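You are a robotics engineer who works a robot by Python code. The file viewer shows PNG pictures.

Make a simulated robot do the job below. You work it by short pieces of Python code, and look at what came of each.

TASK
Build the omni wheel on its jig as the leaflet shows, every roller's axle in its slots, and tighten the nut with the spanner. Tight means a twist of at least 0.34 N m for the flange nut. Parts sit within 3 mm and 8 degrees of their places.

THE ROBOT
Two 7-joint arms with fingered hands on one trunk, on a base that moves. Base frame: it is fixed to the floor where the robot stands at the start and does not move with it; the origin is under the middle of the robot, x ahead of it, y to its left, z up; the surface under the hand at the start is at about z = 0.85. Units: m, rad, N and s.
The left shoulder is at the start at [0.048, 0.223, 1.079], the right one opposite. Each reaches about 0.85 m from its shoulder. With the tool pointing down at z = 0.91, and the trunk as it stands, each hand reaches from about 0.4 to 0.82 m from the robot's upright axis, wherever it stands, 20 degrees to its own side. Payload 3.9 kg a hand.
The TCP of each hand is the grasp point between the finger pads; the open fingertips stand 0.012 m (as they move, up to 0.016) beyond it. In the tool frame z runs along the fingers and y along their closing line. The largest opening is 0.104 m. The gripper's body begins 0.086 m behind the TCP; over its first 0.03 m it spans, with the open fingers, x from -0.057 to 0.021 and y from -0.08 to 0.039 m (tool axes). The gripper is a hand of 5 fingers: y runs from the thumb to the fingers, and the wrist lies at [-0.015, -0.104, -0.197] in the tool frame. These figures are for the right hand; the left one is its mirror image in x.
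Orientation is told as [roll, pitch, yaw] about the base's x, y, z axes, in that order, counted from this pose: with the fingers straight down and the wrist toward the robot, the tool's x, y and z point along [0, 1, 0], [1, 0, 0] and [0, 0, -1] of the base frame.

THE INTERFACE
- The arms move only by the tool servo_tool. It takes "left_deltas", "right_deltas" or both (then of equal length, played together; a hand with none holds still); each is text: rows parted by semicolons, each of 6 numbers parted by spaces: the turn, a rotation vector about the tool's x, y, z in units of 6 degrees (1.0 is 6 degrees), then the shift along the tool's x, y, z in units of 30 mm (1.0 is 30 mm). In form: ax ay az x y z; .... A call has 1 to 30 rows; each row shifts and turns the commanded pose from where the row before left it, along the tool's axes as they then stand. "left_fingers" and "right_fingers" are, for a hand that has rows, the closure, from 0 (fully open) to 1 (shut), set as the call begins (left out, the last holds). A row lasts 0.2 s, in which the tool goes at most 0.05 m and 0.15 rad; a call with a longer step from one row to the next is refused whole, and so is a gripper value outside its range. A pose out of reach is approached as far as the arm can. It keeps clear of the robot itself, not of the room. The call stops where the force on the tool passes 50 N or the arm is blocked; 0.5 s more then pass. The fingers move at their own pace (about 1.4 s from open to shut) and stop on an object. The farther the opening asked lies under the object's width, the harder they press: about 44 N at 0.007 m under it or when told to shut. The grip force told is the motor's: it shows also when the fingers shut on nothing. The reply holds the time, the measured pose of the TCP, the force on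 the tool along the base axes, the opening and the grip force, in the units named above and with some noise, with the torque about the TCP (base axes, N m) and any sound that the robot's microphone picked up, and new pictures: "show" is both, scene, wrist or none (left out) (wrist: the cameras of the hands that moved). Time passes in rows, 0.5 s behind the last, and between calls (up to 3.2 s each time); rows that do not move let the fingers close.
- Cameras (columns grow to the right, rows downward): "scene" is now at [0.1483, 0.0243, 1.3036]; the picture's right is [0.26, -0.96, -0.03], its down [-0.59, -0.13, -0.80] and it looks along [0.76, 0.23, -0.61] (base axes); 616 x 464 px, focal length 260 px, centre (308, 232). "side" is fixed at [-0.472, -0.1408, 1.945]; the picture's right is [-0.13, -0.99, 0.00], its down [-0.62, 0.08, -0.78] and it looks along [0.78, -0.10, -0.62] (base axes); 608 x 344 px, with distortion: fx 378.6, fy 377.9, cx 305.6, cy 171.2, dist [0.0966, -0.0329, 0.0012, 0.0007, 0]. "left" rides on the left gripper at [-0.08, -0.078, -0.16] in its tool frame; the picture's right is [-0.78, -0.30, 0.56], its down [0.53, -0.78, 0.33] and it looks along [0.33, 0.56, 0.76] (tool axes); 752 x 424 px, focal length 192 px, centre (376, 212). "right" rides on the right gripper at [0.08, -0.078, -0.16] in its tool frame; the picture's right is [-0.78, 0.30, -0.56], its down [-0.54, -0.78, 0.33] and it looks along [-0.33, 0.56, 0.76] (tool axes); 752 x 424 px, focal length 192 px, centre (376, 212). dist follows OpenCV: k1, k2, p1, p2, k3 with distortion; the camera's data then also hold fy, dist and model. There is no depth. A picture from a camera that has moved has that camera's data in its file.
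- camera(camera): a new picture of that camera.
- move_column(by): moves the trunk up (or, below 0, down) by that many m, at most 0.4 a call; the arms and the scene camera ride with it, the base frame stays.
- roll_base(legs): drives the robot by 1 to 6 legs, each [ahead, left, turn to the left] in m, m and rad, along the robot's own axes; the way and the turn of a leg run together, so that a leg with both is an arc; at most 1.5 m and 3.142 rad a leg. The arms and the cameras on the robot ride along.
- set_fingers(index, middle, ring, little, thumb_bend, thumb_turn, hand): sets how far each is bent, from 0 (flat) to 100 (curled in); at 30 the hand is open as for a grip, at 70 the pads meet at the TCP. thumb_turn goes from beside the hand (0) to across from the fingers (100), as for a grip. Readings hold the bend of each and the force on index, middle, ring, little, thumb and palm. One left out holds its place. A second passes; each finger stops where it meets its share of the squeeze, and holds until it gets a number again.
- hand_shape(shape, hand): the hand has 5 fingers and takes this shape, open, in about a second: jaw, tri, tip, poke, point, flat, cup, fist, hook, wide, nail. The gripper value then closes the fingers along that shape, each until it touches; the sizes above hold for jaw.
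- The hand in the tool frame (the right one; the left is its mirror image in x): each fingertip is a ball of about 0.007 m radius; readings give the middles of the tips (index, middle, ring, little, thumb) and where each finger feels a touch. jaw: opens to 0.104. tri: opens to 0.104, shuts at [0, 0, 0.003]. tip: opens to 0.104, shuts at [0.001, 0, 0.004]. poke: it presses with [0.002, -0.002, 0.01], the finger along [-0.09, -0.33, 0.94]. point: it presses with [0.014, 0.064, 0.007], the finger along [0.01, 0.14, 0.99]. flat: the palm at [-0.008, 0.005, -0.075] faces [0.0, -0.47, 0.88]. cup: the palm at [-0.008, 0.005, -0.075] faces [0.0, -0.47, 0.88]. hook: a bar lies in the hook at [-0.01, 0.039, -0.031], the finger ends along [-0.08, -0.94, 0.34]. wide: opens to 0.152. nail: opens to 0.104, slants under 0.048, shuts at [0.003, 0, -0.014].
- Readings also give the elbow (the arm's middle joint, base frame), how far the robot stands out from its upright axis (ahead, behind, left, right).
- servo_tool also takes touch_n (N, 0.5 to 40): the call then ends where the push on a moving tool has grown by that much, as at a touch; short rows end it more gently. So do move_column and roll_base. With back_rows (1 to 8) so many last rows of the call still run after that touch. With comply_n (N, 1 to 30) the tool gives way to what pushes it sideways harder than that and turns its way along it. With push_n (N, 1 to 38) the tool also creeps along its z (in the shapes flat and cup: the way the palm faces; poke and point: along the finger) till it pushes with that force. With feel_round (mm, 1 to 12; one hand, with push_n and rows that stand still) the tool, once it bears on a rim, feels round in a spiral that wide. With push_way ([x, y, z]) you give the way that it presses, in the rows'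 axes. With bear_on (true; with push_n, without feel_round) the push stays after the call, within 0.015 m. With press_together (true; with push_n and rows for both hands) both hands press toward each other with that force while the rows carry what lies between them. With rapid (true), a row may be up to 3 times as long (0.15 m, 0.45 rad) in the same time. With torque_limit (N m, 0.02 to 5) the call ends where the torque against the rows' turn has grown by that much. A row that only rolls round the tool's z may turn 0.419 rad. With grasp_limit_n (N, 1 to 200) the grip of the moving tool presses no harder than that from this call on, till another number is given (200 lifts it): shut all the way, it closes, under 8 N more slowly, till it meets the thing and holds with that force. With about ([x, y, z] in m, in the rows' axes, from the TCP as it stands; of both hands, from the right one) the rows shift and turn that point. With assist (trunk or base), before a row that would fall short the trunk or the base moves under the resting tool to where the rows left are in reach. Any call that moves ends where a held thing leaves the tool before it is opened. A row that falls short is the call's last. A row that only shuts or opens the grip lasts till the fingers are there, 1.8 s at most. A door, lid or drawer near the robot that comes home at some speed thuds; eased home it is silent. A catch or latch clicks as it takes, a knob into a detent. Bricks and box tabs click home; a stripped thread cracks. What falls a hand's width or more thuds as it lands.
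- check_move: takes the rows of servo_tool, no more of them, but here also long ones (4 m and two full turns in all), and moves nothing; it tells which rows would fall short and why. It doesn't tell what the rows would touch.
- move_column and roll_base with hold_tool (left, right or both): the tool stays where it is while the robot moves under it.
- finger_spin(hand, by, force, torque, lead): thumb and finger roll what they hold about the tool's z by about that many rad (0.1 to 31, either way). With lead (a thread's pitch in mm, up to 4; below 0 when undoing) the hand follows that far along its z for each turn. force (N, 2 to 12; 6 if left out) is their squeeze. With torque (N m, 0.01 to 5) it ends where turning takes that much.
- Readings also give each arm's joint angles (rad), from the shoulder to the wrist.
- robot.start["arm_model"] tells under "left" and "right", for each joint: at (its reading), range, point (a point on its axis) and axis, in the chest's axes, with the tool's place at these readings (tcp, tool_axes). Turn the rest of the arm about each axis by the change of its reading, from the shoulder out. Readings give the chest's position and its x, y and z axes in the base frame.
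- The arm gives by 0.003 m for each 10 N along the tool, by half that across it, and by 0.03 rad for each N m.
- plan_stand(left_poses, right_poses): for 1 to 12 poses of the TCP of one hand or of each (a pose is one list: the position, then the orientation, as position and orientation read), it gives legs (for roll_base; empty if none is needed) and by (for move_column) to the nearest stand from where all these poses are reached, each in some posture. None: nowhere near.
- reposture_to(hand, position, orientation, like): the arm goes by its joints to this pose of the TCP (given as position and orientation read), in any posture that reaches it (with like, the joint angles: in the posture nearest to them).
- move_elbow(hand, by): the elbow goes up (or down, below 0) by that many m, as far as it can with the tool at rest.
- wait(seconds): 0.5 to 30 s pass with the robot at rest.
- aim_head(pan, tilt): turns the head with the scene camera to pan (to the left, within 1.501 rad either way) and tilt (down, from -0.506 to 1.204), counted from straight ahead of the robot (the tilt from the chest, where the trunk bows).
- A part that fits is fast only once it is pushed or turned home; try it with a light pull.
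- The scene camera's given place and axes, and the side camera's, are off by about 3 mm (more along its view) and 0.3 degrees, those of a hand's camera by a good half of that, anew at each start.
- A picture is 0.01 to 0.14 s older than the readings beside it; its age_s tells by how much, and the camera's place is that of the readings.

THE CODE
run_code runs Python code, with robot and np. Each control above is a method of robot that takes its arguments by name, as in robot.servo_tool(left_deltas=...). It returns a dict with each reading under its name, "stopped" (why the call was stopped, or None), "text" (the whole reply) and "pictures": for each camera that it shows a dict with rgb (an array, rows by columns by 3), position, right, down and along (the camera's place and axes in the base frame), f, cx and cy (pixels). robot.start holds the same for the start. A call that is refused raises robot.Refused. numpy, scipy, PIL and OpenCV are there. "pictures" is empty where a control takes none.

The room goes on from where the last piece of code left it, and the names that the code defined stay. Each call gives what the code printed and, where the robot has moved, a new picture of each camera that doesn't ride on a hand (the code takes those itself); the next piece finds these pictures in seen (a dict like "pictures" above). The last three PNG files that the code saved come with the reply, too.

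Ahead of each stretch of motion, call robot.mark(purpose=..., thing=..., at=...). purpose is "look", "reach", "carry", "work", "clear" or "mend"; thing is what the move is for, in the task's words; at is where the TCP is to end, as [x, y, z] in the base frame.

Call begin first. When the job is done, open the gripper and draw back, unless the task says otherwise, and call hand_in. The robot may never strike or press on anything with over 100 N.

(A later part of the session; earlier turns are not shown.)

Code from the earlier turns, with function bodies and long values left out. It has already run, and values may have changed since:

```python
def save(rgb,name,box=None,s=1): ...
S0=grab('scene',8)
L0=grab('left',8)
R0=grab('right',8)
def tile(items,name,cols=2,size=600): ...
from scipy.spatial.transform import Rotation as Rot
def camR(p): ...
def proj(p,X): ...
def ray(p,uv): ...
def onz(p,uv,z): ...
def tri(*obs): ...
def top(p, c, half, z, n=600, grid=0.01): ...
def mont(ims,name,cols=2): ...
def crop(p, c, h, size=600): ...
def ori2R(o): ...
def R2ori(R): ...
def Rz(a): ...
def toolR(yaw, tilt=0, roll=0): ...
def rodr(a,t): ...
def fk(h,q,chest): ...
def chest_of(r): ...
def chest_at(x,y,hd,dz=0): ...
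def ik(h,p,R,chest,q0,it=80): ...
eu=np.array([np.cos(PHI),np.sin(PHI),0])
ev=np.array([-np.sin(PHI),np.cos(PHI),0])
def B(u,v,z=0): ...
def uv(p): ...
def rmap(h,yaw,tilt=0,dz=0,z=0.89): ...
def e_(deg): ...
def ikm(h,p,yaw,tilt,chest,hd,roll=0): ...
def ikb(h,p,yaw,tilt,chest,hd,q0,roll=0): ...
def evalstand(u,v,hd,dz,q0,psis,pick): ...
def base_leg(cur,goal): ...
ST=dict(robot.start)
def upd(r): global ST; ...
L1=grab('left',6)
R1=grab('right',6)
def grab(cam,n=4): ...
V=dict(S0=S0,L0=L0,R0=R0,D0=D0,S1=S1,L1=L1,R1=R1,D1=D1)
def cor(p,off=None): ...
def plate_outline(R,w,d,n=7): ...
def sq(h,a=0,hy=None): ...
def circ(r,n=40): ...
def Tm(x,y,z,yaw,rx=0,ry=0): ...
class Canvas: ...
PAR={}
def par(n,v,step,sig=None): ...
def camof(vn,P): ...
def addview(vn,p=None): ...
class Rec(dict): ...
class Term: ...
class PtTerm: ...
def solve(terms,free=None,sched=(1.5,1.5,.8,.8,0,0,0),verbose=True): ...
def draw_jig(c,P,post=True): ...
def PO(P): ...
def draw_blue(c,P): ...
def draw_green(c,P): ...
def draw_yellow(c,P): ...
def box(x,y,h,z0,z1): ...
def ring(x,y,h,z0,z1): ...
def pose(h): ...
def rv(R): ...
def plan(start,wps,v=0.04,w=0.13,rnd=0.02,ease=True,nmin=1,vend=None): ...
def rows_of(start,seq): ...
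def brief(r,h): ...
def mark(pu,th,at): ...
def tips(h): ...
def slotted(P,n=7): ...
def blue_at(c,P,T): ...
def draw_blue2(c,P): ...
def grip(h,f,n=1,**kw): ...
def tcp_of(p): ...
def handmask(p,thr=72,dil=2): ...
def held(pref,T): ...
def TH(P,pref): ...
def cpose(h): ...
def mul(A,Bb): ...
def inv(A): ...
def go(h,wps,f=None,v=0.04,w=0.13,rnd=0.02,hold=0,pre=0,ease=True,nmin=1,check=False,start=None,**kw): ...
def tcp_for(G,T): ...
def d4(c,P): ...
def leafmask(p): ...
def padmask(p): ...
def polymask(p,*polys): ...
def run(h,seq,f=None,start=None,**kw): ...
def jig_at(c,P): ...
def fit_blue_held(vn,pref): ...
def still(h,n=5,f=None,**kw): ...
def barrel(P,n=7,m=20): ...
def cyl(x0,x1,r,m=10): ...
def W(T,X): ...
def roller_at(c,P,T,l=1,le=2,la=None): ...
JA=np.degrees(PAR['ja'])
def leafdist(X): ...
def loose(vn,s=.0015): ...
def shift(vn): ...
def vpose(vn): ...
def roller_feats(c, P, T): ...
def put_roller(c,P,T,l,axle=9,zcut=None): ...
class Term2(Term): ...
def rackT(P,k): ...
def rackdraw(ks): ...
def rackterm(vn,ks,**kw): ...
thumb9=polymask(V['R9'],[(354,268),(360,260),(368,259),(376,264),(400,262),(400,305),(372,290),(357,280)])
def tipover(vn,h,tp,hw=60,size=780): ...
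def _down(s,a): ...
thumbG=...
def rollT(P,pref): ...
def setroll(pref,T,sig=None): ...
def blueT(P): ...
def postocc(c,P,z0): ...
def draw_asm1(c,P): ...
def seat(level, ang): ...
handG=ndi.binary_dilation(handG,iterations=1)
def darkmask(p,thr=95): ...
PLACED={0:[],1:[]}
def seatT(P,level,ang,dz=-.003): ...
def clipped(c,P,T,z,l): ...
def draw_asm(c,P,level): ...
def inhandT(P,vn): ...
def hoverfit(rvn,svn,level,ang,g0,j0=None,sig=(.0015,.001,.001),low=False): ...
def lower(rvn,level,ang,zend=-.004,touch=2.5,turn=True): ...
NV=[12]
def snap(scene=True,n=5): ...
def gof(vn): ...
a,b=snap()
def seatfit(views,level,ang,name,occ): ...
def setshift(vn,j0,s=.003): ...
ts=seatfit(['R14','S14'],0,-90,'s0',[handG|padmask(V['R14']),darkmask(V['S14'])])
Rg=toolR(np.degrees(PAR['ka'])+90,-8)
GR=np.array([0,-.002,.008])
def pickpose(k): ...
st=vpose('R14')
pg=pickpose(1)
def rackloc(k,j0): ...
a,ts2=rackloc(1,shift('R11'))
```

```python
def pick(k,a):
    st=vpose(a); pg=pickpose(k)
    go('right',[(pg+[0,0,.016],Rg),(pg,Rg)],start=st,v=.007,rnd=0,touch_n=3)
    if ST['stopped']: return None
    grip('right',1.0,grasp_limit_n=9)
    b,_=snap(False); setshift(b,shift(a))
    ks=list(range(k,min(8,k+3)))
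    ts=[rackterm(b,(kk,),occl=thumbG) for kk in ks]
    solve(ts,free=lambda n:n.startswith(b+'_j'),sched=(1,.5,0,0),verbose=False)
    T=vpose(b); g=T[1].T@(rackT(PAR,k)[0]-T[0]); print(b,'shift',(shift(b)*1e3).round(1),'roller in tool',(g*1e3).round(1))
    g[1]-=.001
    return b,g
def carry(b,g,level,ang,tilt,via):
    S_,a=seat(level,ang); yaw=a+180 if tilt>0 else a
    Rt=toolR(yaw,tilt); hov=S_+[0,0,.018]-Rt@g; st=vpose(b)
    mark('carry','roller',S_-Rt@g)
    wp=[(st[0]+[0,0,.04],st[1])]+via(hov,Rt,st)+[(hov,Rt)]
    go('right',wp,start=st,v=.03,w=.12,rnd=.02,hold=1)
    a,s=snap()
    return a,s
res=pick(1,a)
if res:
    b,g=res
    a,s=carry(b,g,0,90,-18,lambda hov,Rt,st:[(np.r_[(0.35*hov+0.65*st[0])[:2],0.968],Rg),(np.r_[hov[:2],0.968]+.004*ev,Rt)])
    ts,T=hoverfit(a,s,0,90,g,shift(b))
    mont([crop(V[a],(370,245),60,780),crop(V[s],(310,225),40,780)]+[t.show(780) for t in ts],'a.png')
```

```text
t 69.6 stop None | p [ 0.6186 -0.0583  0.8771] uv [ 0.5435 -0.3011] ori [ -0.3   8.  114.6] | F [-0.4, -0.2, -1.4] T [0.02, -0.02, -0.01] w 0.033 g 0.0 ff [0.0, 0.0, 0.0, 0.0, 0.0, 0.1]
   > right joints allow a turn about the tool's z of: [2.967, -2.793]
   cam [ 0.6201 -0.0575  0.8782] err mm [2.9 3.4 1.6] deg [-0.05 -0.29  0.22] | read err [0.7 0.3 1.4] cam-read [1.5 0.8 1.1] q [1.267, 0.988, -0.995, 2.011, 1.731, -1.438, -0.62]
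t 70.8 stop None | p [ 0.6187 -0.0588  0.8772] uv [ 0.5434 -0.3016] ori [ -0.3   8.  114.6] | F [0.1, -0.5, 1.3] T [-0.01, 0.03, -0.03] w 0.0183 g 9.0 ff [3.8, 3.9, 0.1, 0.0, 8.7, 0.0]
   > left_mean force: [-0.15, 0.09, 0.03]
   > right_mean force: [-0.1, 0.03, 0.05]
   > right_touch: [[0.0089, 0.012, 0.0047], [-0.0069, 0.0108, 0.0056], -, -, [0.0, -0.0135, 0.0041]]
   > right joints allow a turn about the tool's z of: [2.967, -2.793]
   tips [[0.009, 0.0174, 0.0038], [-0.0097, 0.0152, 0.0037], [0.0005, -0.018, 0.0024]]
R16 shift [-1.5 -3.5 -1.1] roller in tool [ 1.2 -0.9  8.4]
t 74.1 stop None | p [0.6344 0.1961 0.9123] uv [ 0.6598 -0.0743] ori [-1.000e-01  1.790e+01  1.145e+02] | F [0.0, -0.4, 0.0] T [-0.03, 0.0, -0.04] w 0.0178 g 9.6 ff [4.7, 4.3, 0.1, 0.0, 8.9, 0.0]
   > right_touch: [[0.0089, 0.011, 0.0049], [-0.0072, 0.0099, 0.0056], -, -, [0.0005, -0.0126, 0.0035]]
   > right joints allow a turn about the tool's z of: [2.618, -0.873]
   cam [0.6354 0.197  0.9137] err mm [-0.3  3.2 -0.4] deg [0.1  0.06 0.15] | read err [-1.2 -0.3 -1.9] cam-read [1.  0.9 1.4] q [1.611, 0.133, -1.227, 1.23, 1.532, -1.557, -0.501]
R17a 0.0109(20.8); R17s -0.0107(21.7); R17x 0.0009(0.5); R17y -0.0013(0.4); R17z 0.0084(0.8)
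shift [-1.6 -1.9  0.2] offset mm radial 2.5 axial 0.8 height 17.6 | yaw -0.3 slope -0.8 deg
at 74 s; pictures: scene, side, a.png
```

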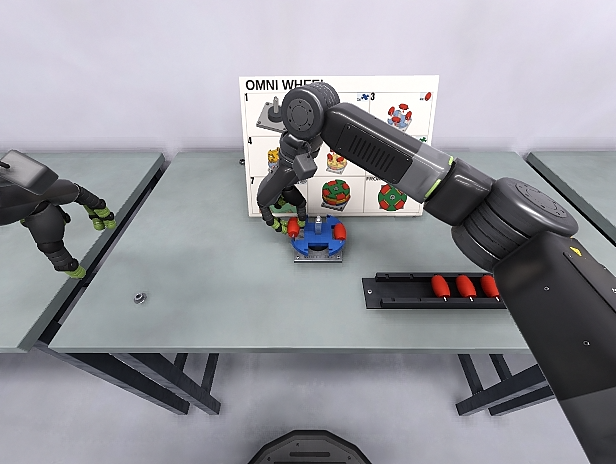

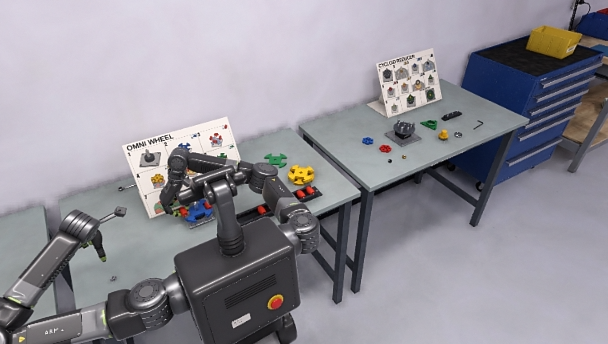

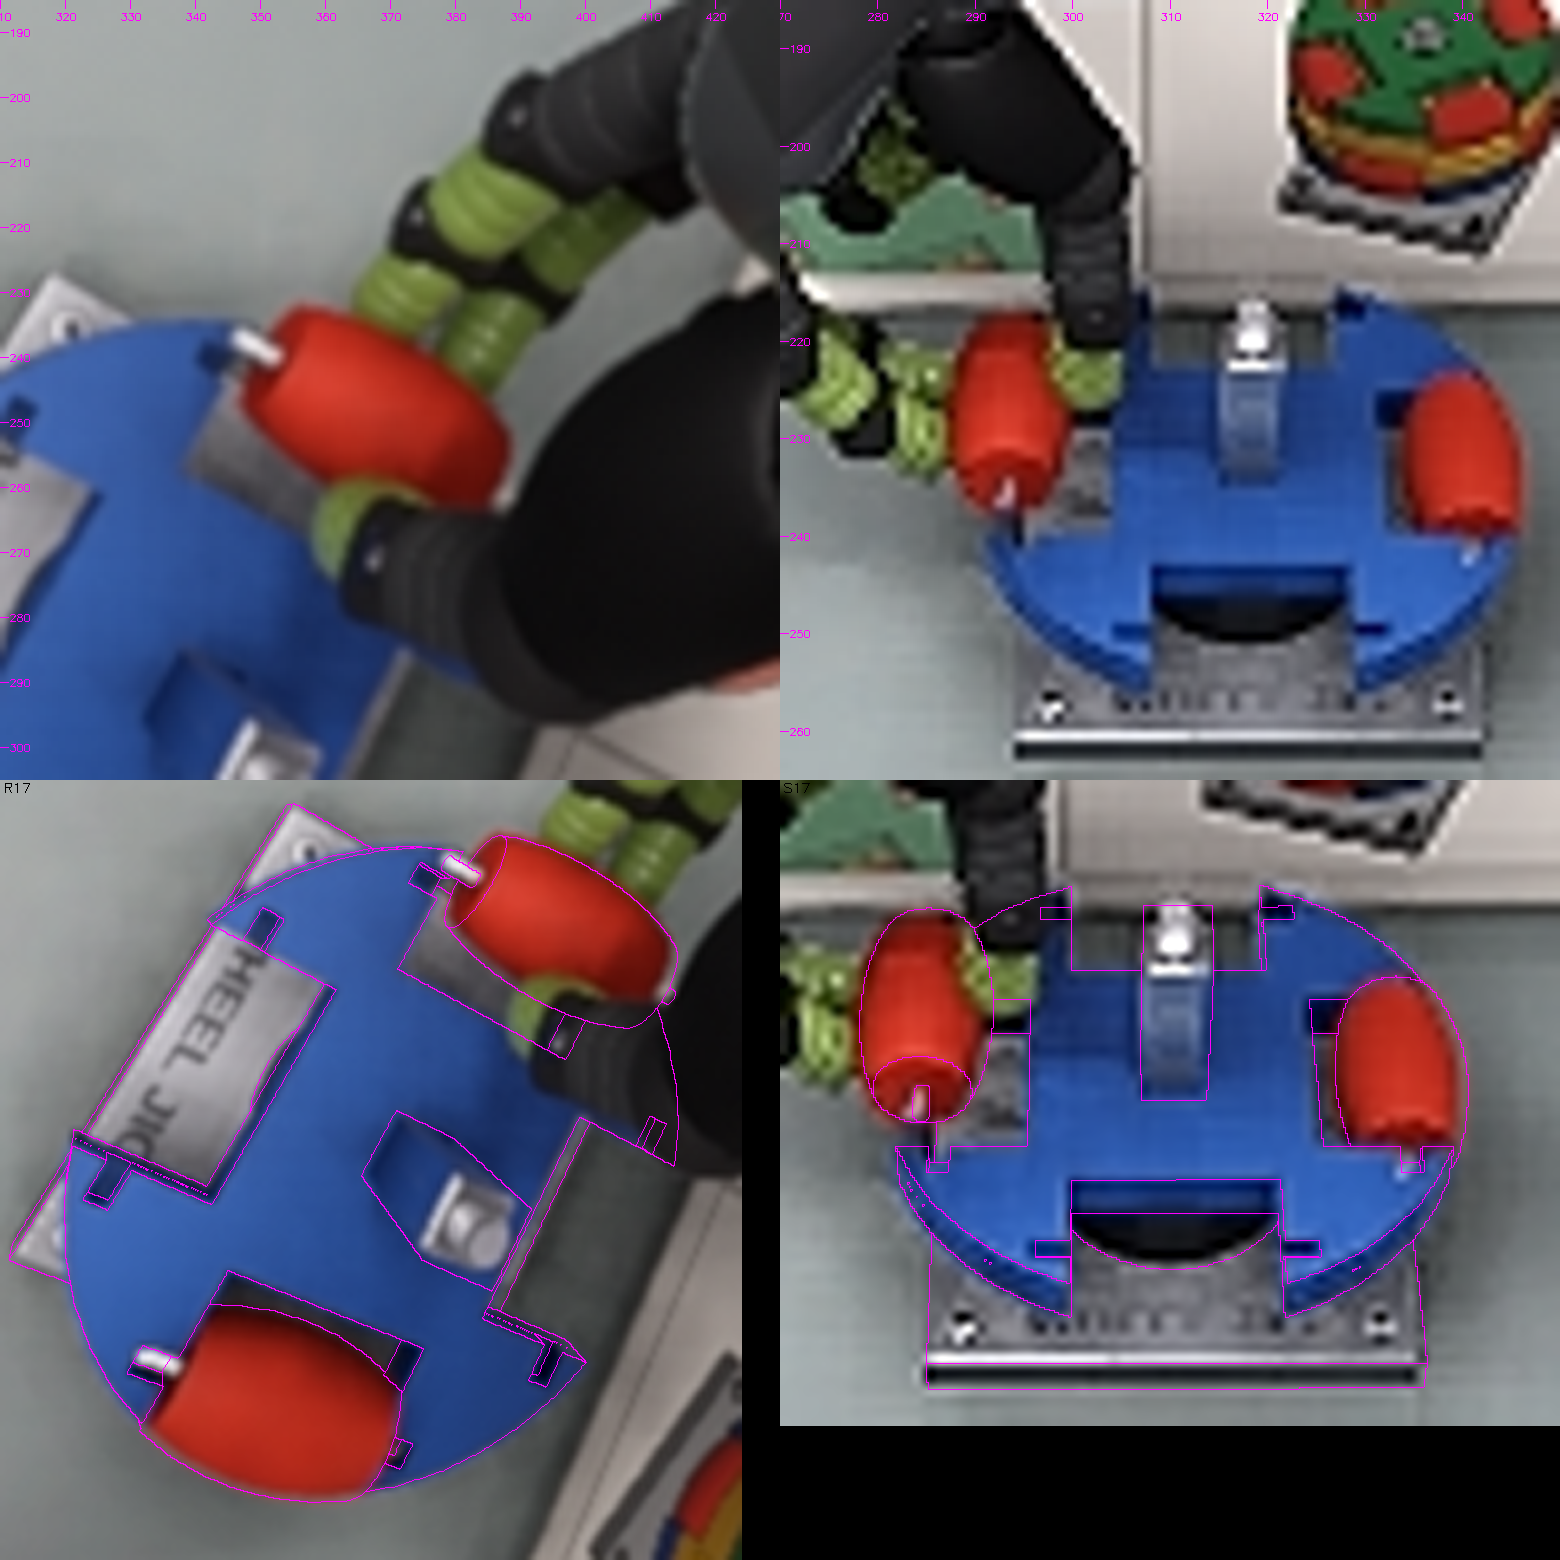

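```python
def lowcheck(a0,level,ang,**kw):
    lower(a0,level,ang,**kw); a,s=snap()
    ts,T=hoverfit(a,s,level,ang,gof(a0),shift(a0),sig=(.0005,.0005,.0005))
    S_=seat(level,ang)[0]
    mont([crop(V[a],(370,250),45,780),crop(V[s],S_,30,780)]+[t.show(780) for t in ts],'a.png')
    return a,s
a,s=lowcheck('R17',0,90)
```

```text
t 76.3 stop stopped in row 8 (right hand): the force on the tool changed by as much as was asked; the commanded pose now lies on the row's line, as far along as the tool got | p [0.6363 0.1949 0.896 ] uv [ 0.6611 -0.0761] ori [  0.7  17.9 114.8] | F [0.0, 0.2, 1.2] T [0.02, -0.02, -0.03] w 0.0183 g 9.1 ff [4.7, 4.1, 0.0, 0.0, 9.8, 0.1]
   > right_touch: [[0.0093, 0.0109, 0.0046], [-0.0078, 0.0101, 0.0042], -, -, [0.0005, -0.0137, 0.0049]]
   > right joints allow a turn about the tool's z of: [2.618, -0.873]
   > stopped in row 8 (right hand): the force on the tool changed by as much as was asked; the commanded pose now lies on the row's line, as far along as the tool got
   cam [0.6379 0.1967 0.8974] err mm [2.3 3.5 5. ] deg [-0.13 -0.19 -0.1 ] | cam-read [1.6 1.8 1.4] chest [0.1816, -0.048, 1.0844]
R18a 0.0176(20.2); R18s -0.0291(20.8); R18x 0.0008(0.3); R18y -0.0011(0.3); R18z 0.0084(0.4)
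shift [-1.5 -3.3 -1.2] offset mm radial 0.1 axial -0.9 height -0.1 | yaw -0.2 slope -1.5 deg
at 76 s; pictures: scene, side, a.png
```

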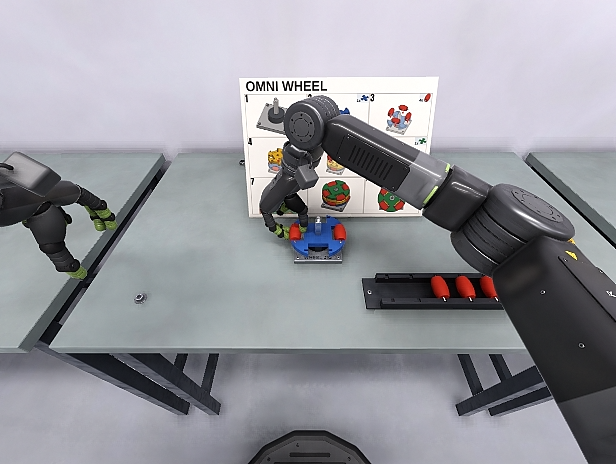

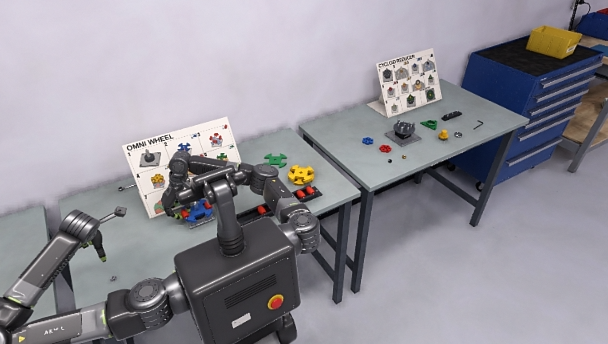

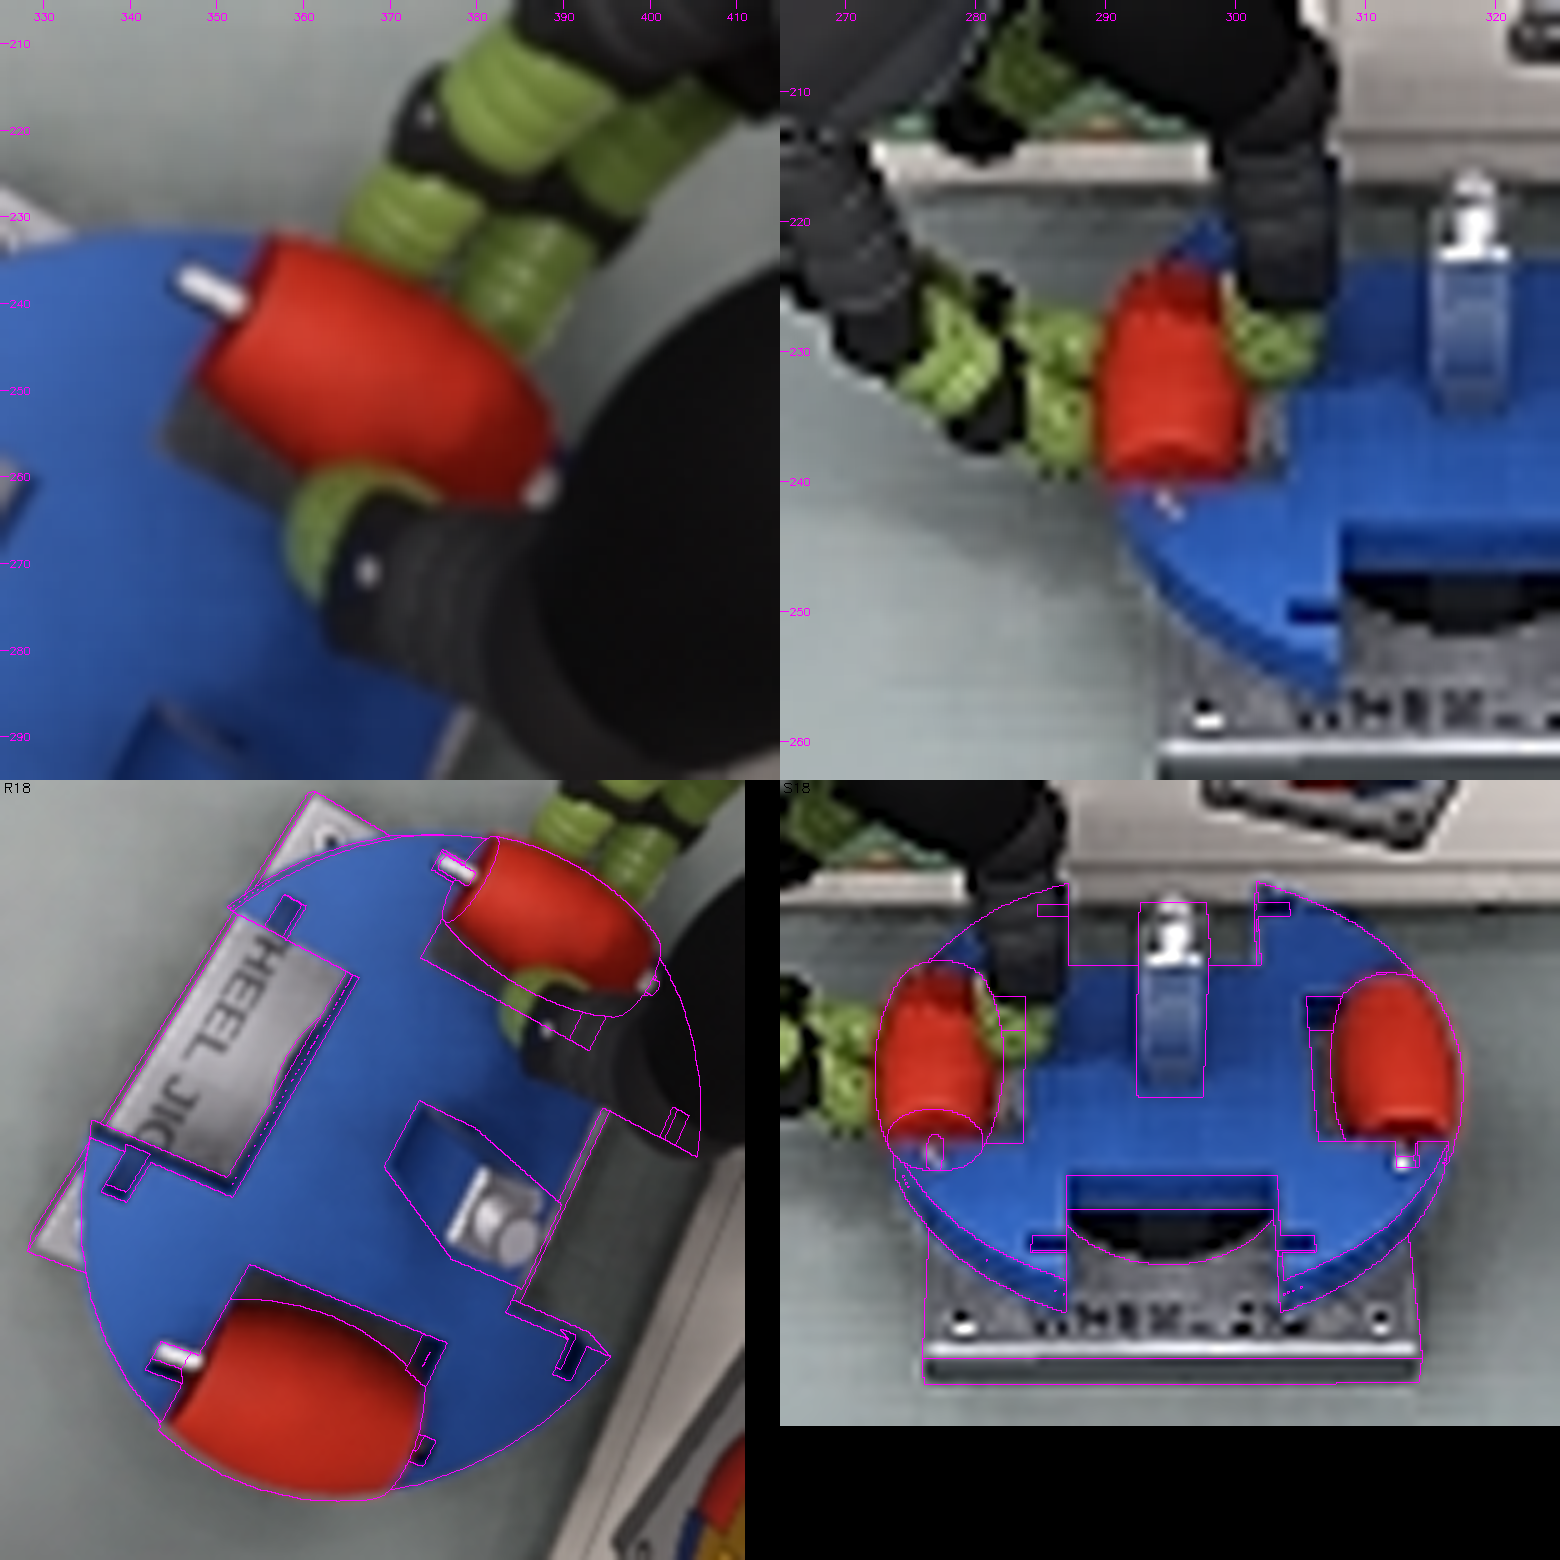

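```python
def release_next(a0,k,level,ang,via,f=0.68):
    st=vpose(a0); pg=pickpose(k)
    mark('clear','roller',st[0]-st[1][:,2]*.04)
    grip('right',f,n=1)
    b,s=snap(); setshift(b,shift(a0))
    ts=seatfit([b,s],level,ang,'s%d_%d_'%(level,ang%360),[handG|padmask(V[b]),darkmask(V[s])])
    ok=PAR['s%d_%d_z'%(level,ang%360)]-seat(level,ang)[0][2]<-.001
    ims=[crop(V[b],(370,250),45,520),crop(V[s],seat(level,ang)[0],30,520)]
    if not ok: print('NOT SEATED?'); mont(ims+[t.show(520) for t in ts],'a.png'); return None
    PLACED[level].append(ang); st=vpose(b)
    mark('reach','roller',pg)
    go('right',[(st[0]-st[1][:,2]*.035,st[1])]+via(st,pg)+[(pg+[0,0,.024],Rg)],f=0.68 if f!=0.68 else None,start=st,v=.03,w=.12,rnd=.02,hold=1)
    a,ts2=rackloc(k,shift('R16'))
    mont(ims+[crop(grab('scene'),(318,230),40,520)]+[t.show(520) for t in ts2],'a.png',3)
    return a
a=release_next(a,2,0,90,lambda st,pg:[(np.r_[st[0][:2]+.012*ev[:2],.97],st[1]),(np.r_[(.7*pg+.3*st[0])[:2],.965],Rg),(pg+[0,0,.05],Rg)])
```

```text
t 78.1 stop None | p [0.6364 0.1949 0.8958] uv [ 0.6612 -0.0762] ori [  0.6  17.9 114.7] | F [0.5, -0.4, -0.6] T [-0.04, 0.01, -0.02] w 0.0304 g 0.1 ff [0.0, 0.0, 0.0, 0.1, 0.1, 0.0]
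   > left_mean force: [-0.23, 0.03, -0.12]
   > right_mean force: [0.15, -0.02, 0.18]
   > right joints allow a turn about the tool's z of: [2.618, -0.873]
   tips [[0.009, 0.0238, 0.0045], [-0.0088, 0.0227, 0.0039], [0.0005, -0.0237, 0.0032]]
seated: radial -0.4 axial -0.4 height -3.0 | yaw 0.2 slope -0.1
t 81.7 stop None | p [ 0.6365 -0.1036  0.9014] uv [ 0.5418 -0.3498] ori [  0.2   7.9 114.6] | F [0.1, 0.1, 0.4] T [0.01, -0.03, 0.0] w 0.0304 g 0.1 ff [0.0, 0.1, 0.0, 0.0, 0.0, 0.0]
   > right joints allow a turn about the tool's z of: [3.142, -2.618]
   cam [ 0.638  -0.1016  0.9029] err mm [1.8 1.5 2.2] deg [0.15 0.18 0.21] | read err [ 0.3 -2.   0.9] cam-read [1.5 2.  1.5] q [1.267, 1.098, -0.93, 1.974, 1.836, -1.501, -0.735]
R20 shift [-1.6 -4.2 -1. ] to go mm [ -0.2   2.7 -25.3] roller in tool [-1.   3.9 32.7]
at 82 s; pictures: scene, side, a.png
```

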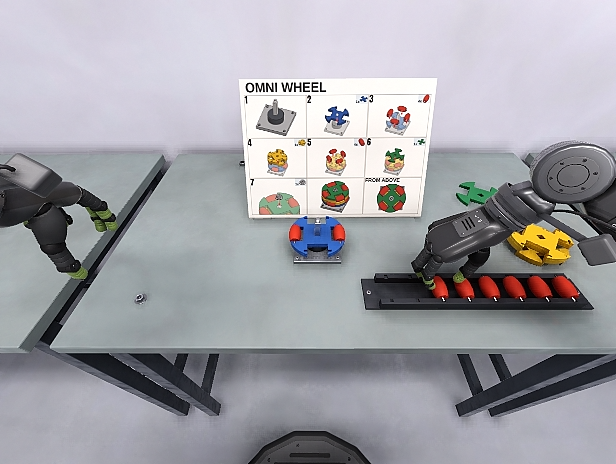

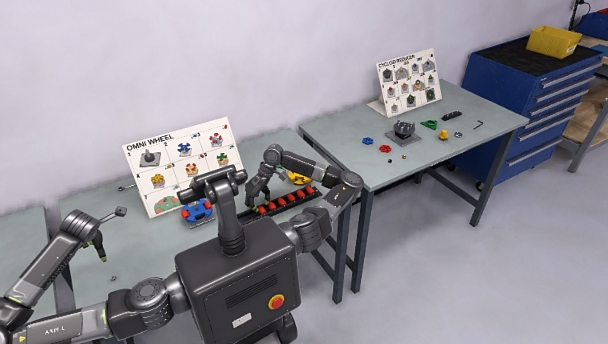

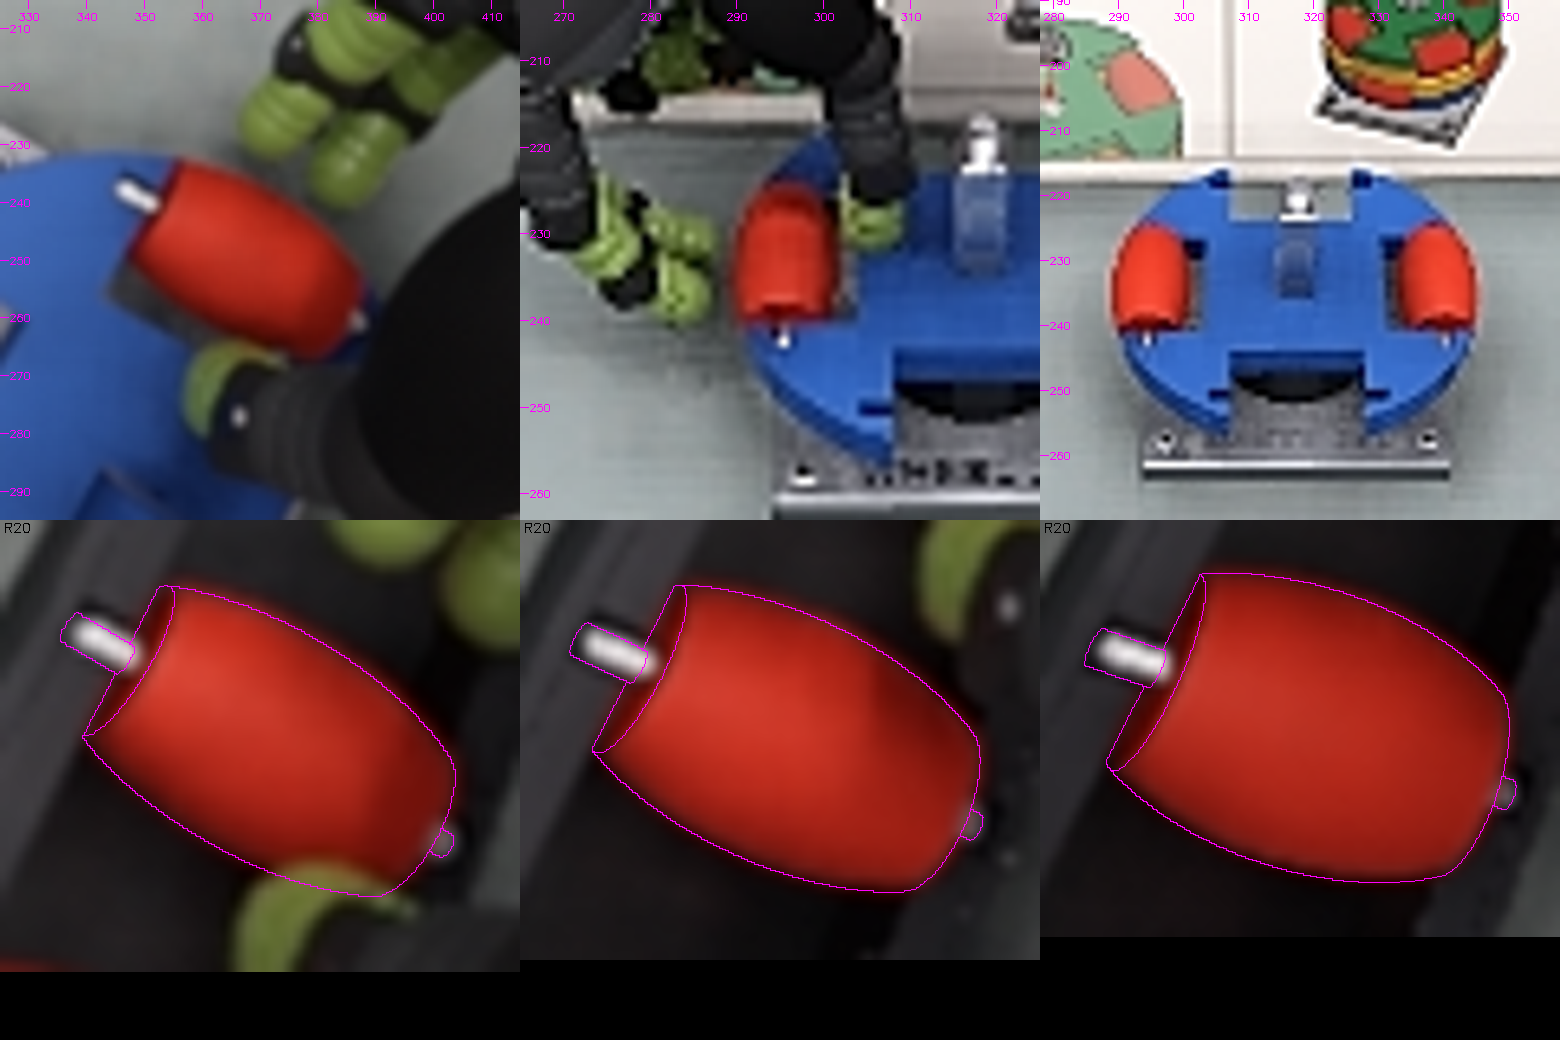

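```python
p=cor(V['S19']); T=vpose('R19')
a_=p['rgb'].astype(int); mx=a_.max(2); sat=(mx-a_.min(2))/(mx+1.)
prof=[]
for y in range(150,240,3):
    row=[x for x in range(250,300) if mx[y,x]<100 and sat[y,x]<.3 and mx[y,x+1]<110 and mx[y,x+2]<130]
    if row:
        d=ray(p,(row[0],y+.5)); n=T[1][:,0]; X=p['position']+d*((T[0]-0.009*n-p['position'])@n)/(d@n); prof.append(T[1].T@(X-T[0]))
prof=np.array(prof); print((prof[:,1:]*1e3).round(0).tolist())
mont([crop(V['S19'],(290,195),50,700)],'a.png',1)
# leaflet plane from refined cameras
print(tri((cor(S0),(257.5,236)),(cor(L0),(416.5,228)),(cor(R0),(10,73.5)),(cor(L1),(496.5,207.5)),(cor(R1),(110.5,164.5))))
print(tri((cor(S0),(398,218)),(cor(L0),(513,97.5)),(cor(R0),(286,153.5)),(cor(R1),(317.5,265.5))))
S_,aa=seat(0,0)
for tilt in(-8,-12,-16,-20):
    Rt=toolR(aa,tilt); Tt=(S_+[0,0,-.002]-Rt@[0,-.001,.0084],Rt); X=W(Tt,prof[prof[:,2]>-.1]); print(tilt,leafdist(X).min().round(4))
```

```text
[[-48.0, -170.0], [-43.0, -166.0], [-42.0, -160.0], [-38.0, -156.0], [-35.0, -151.0], [-31.0, -146.0], [-30.0, -140.0], [-25.0, -136.0], [-22.0, -130.0], [-11.0, -127.0], [-7.0, -122.0], [2.0, -118.0], [3.0, -112.0], [18.0, -109.0], [23.0, -104.0], [28.0, -98.0], [33.0, -92.0], [38.0, -86.0], [41.0, -79.0], [45.0, -72.0], [46.0, -64.0], [48.0, -56.0], [51.0, -49.0], [55.0, -41.0], [57.0, -33.0], [61.0, -25.0], [59.0, -15.0], [60.0, -5.0], [23.0, 17.0], [50.0, 18.0]]
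(array([0.6678, 0.3327, 0.8528]), [[-0.0, -0.3], [-0.3, 0.2], [1.0, -0.4], [0.0, 0.4], [0.1, 0.8]])
(array([ 0.8462, -0.0504,  0.8507]), [[0.4, -0.5], [-0.4, 0.4], [0.1, 0.6], [-0.2, -0.3]])
-8 0.0031
-12 0.0008
-16 0.0012
-20 0.0003
at 82 s; pictures: a.png
```

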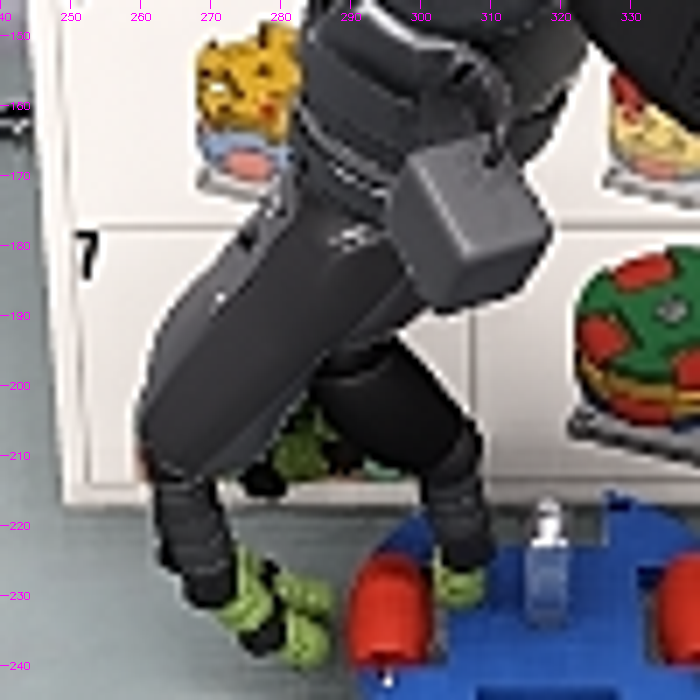

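```python
GR=np.array([0,-.0015,.0088])
res=pick(2,'R20')
if res:
    b,g=res
    a,s=carry(b,g,0,0,-9,lambda hov,Rt,st:[(np.r_[(0.5*hov+0.5*st[0])[:2],0.965]-.02*eu,toolR(JA+45,-8)),(np.r_[hov[:2],0.965]-.004*ev,Rt)])
    ts,T=hoverfit(a,s,0,0,g,shift(b))
    addview('Lx',grab('left',4))
    mont([crop(V[a],(370,255),70,780),crop(V['Lx'],(650,60),100,780)]+[t.show(780) for t in ts],'a.png')
```

```text
t 83.3 stop None | p [ 0.6372 -0.0982  0.8776] uv [ 0.5446 -0.3451] ori [1.000e-01 8.400e+00 1.141e+02] | F [0.8, -0.2, -0.2] T [0.0, -0.03, -0.02] w 0.0304 g 0.0 ff [0.1, 0.0, 0.0, 0.0, 0.1, 0.0]
   > right joints allow a turn about the tool's z of: [3.142, -2.618]
   cam [ 0.6379 -0.0976  0.8788] err mm [1.5 6.  1.3] deg [-0.34 -0.08 -0.21] | read err [0.7 3.  0.6] cam-read [0.7 0.6 1.2] q [1.223, 1.089, -0.951, 1.977, 1.784, -1.459, -0.738]
t 84.5 stop None | p [ 0.6373 -0.0986  0.8778] uv [ 0.5445 -0.3455] ori [1.000e-01 8.400e+00 1.141e+02] | F [0.3, -1.0, 0.8] T [0.02, -0.01, -0.07] w 0.0177 g 9.2 ff [4.2, 2.5, 0.1, 0.0, 7.8, 0.0]
   > left_mean force: [-0.06, 0.06, -0.18]
   > right_mean force: [0.12, -0.25, 0.29]
   > right_touch: [[0.0085, 0.0102, 0.0044], [-0.008, 0.0088, 0.0058], -, -, [0.0002, -0.0147, 0.0045]]
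   > right joints allow a turn about the tool's z of: [3.142, -2.618]
   tips [[0.0093, 0.0152, 0.0049], [-0.009, 0.0154, 0.0037], [0.0003, -0.0187, 0.0029]]
R21 shift [-1.4 -4.6 -0.7] roller in tool [ 0.7 -2.2  9.6]
t 88.6 stop None | p [0.7017 0.1698 0.9117] uv [ 0.711  -0.1253] ori [ 0.2  9.2 24.5] | F [-0.3, -0.1, -0.8] T [-0.02, 0.0, 0.01] w 0.0167 g 9.3 ff [4.8, 3.8, 0.1, 0.0, 8.6, 0.0]
   > right_touch: [[0.0094, 0.01, 0.0059], [-0.008, 0.0098, 0.0058], -, -, [0.0004, -0.0143, 0.0034]]
   > right joints allow a turn about the tool's z of: [1.571, -1.92]
   cam [0.7022 0.1699 0.9138] err mm [-0.9  2.7 -2. ] deg [-0.1   0.35 -0.  ] | read err [-2.  -1.3 -3.6] cam-read [0.5 0.1 2.1] q [1.587, 0.274, -1.264, 1.475, 0.99, -1.618, 1.091]
R22a -0.0097(23.6); R22s -0.0026(24.5); R22x 0.0008(0.6); R22y -0.0026(0.5); R22z 0.0093(0.9)
shift [-0.2 -0.3 -3.1] offset mm radial 0.6 axial 2.7 height 13.2 | yaw 0.6 slope -0.0 deg
at 89 s; pictures: scene, side, a.png
```

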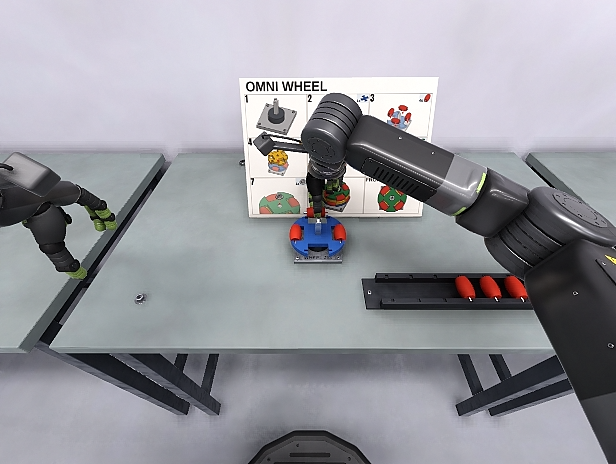

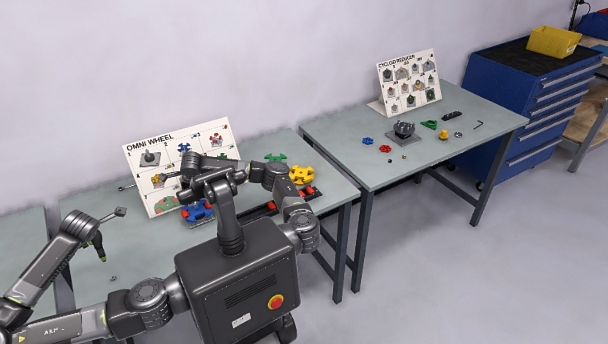

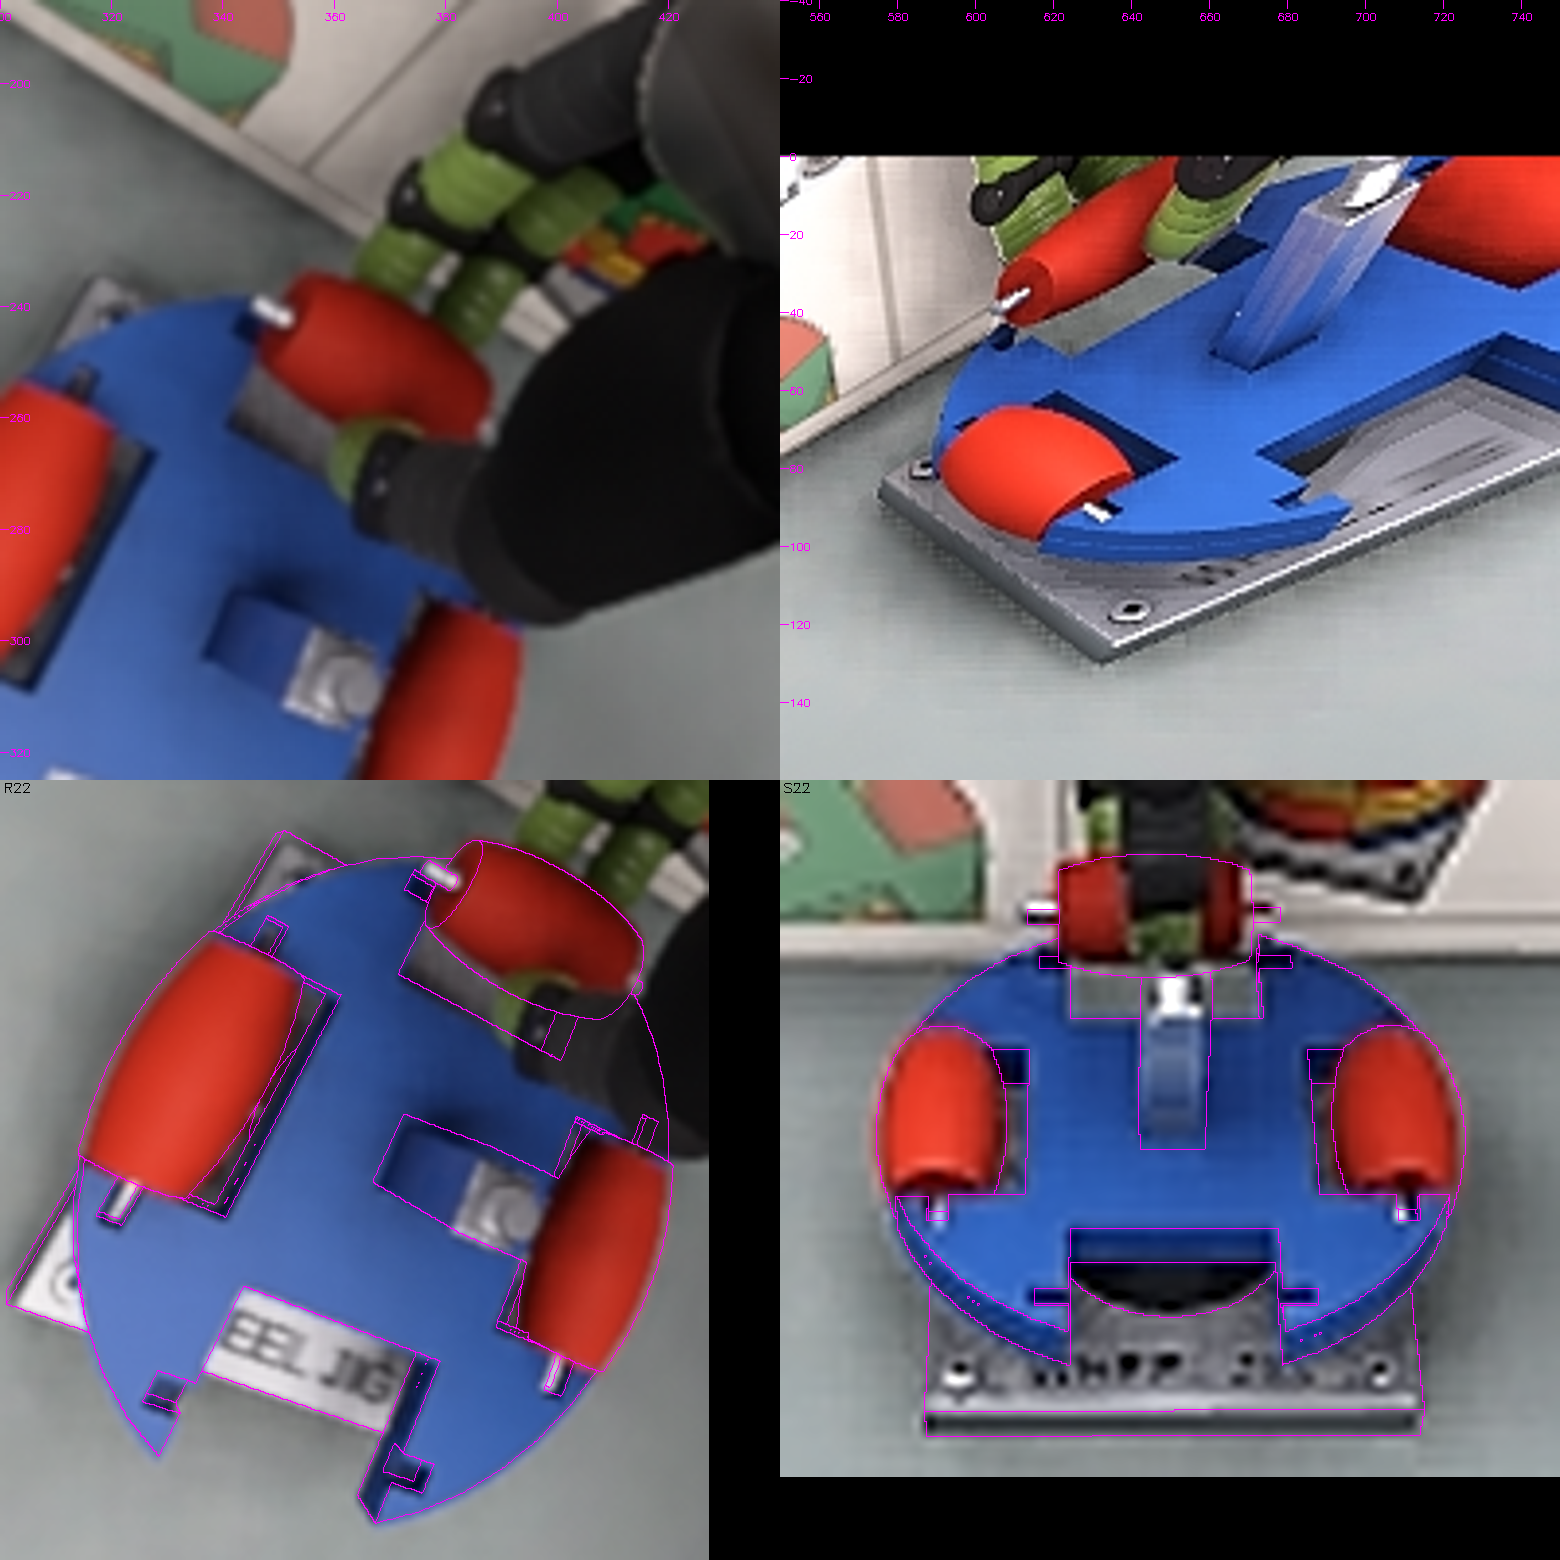

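```python
def lower(rvn,level,ang,zend=-.004,touch=2.5,turn=True):
    T=inhandT(PAR,rvn); S_,a=seat(level,ang); st=vpose(rvn); dlt=S_-T[0]; H=-dlt[2]-zend
    ax=T[1][:,0]*np.sign(T[1][:,0]@e_(a+90)); w=np.cross(ax,e_(a+90))*(0.7 if turn else 0); Q=Rot.from_rotvec(w).as_matrix()
    p1=T[0]+Q@(st[0]-T[0])+[dlt[0],dlt[1],0]; R1=Q@st[1]
    zs=[min(.001,H)] if -dlt[2]>.015 else [0,min(.0015,H)]
    while zs[-1]<H-1e-6: zs.append(min(H,zs[-1]+(.003 if H-zs[-1]>.011 else .0015)))
    return run('right',[(p1-[0,0,z],R1) for z in zs],start=st,touch_n=touch)
a,s=lowcheck('R22',0,0)
```

```text
t 91.4 stop stopped in row 11 (right hand): the force on the tool changed by as much as was asked; the commanded pose now lies on the row's line, as far along as the tool got | p [0.7043 0.1688 0.8987] uv [ 0.713  -0.1273] ori [ 0.1  9.3 24.6] | F [0.7, -0.9, 0.8] T [-0.01, -0.03, -0.01] w 0.017 g 9.3 ff [4.3, 3.9, 0.0, 0.0, 9.1, 0.0]
   > right_touch: [[0.0091, 0.0088, 0.0047], [-0.0079, 0.0081, 0.004], -, -, [-0.0006, -0.0144, 0.005]]
   > right joints allow a turn about the tool's z of: [1.571, -1.92]
   > stopped in row 11 (right hand): the force on the tool changed by as much as was asked; the commanded pose now lies on the row's line, as far along as the tool got
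   cam [0.7044 0.1677 0.9008] err mm [1.8 0.9 7.3] deg [-0.07  0.04  0.39] | cam-read [ 0.1 -1.1  2.1] chest [0.1815, -0.0466, 1.0845]
R23a -0.0182(19.6); R23s 0.0036(20.8); R23x 0.0005(0.3); R23y -0.0025(0.3); R23z 0.0091(0.4)
shift [-0.7  1.1 -2.5] offset mm radial 1.9 axial 1.1 height 1.0 | yaw 1.0 slope 0.4 deg
at 91 s; pictures: scene, side, a.png
```

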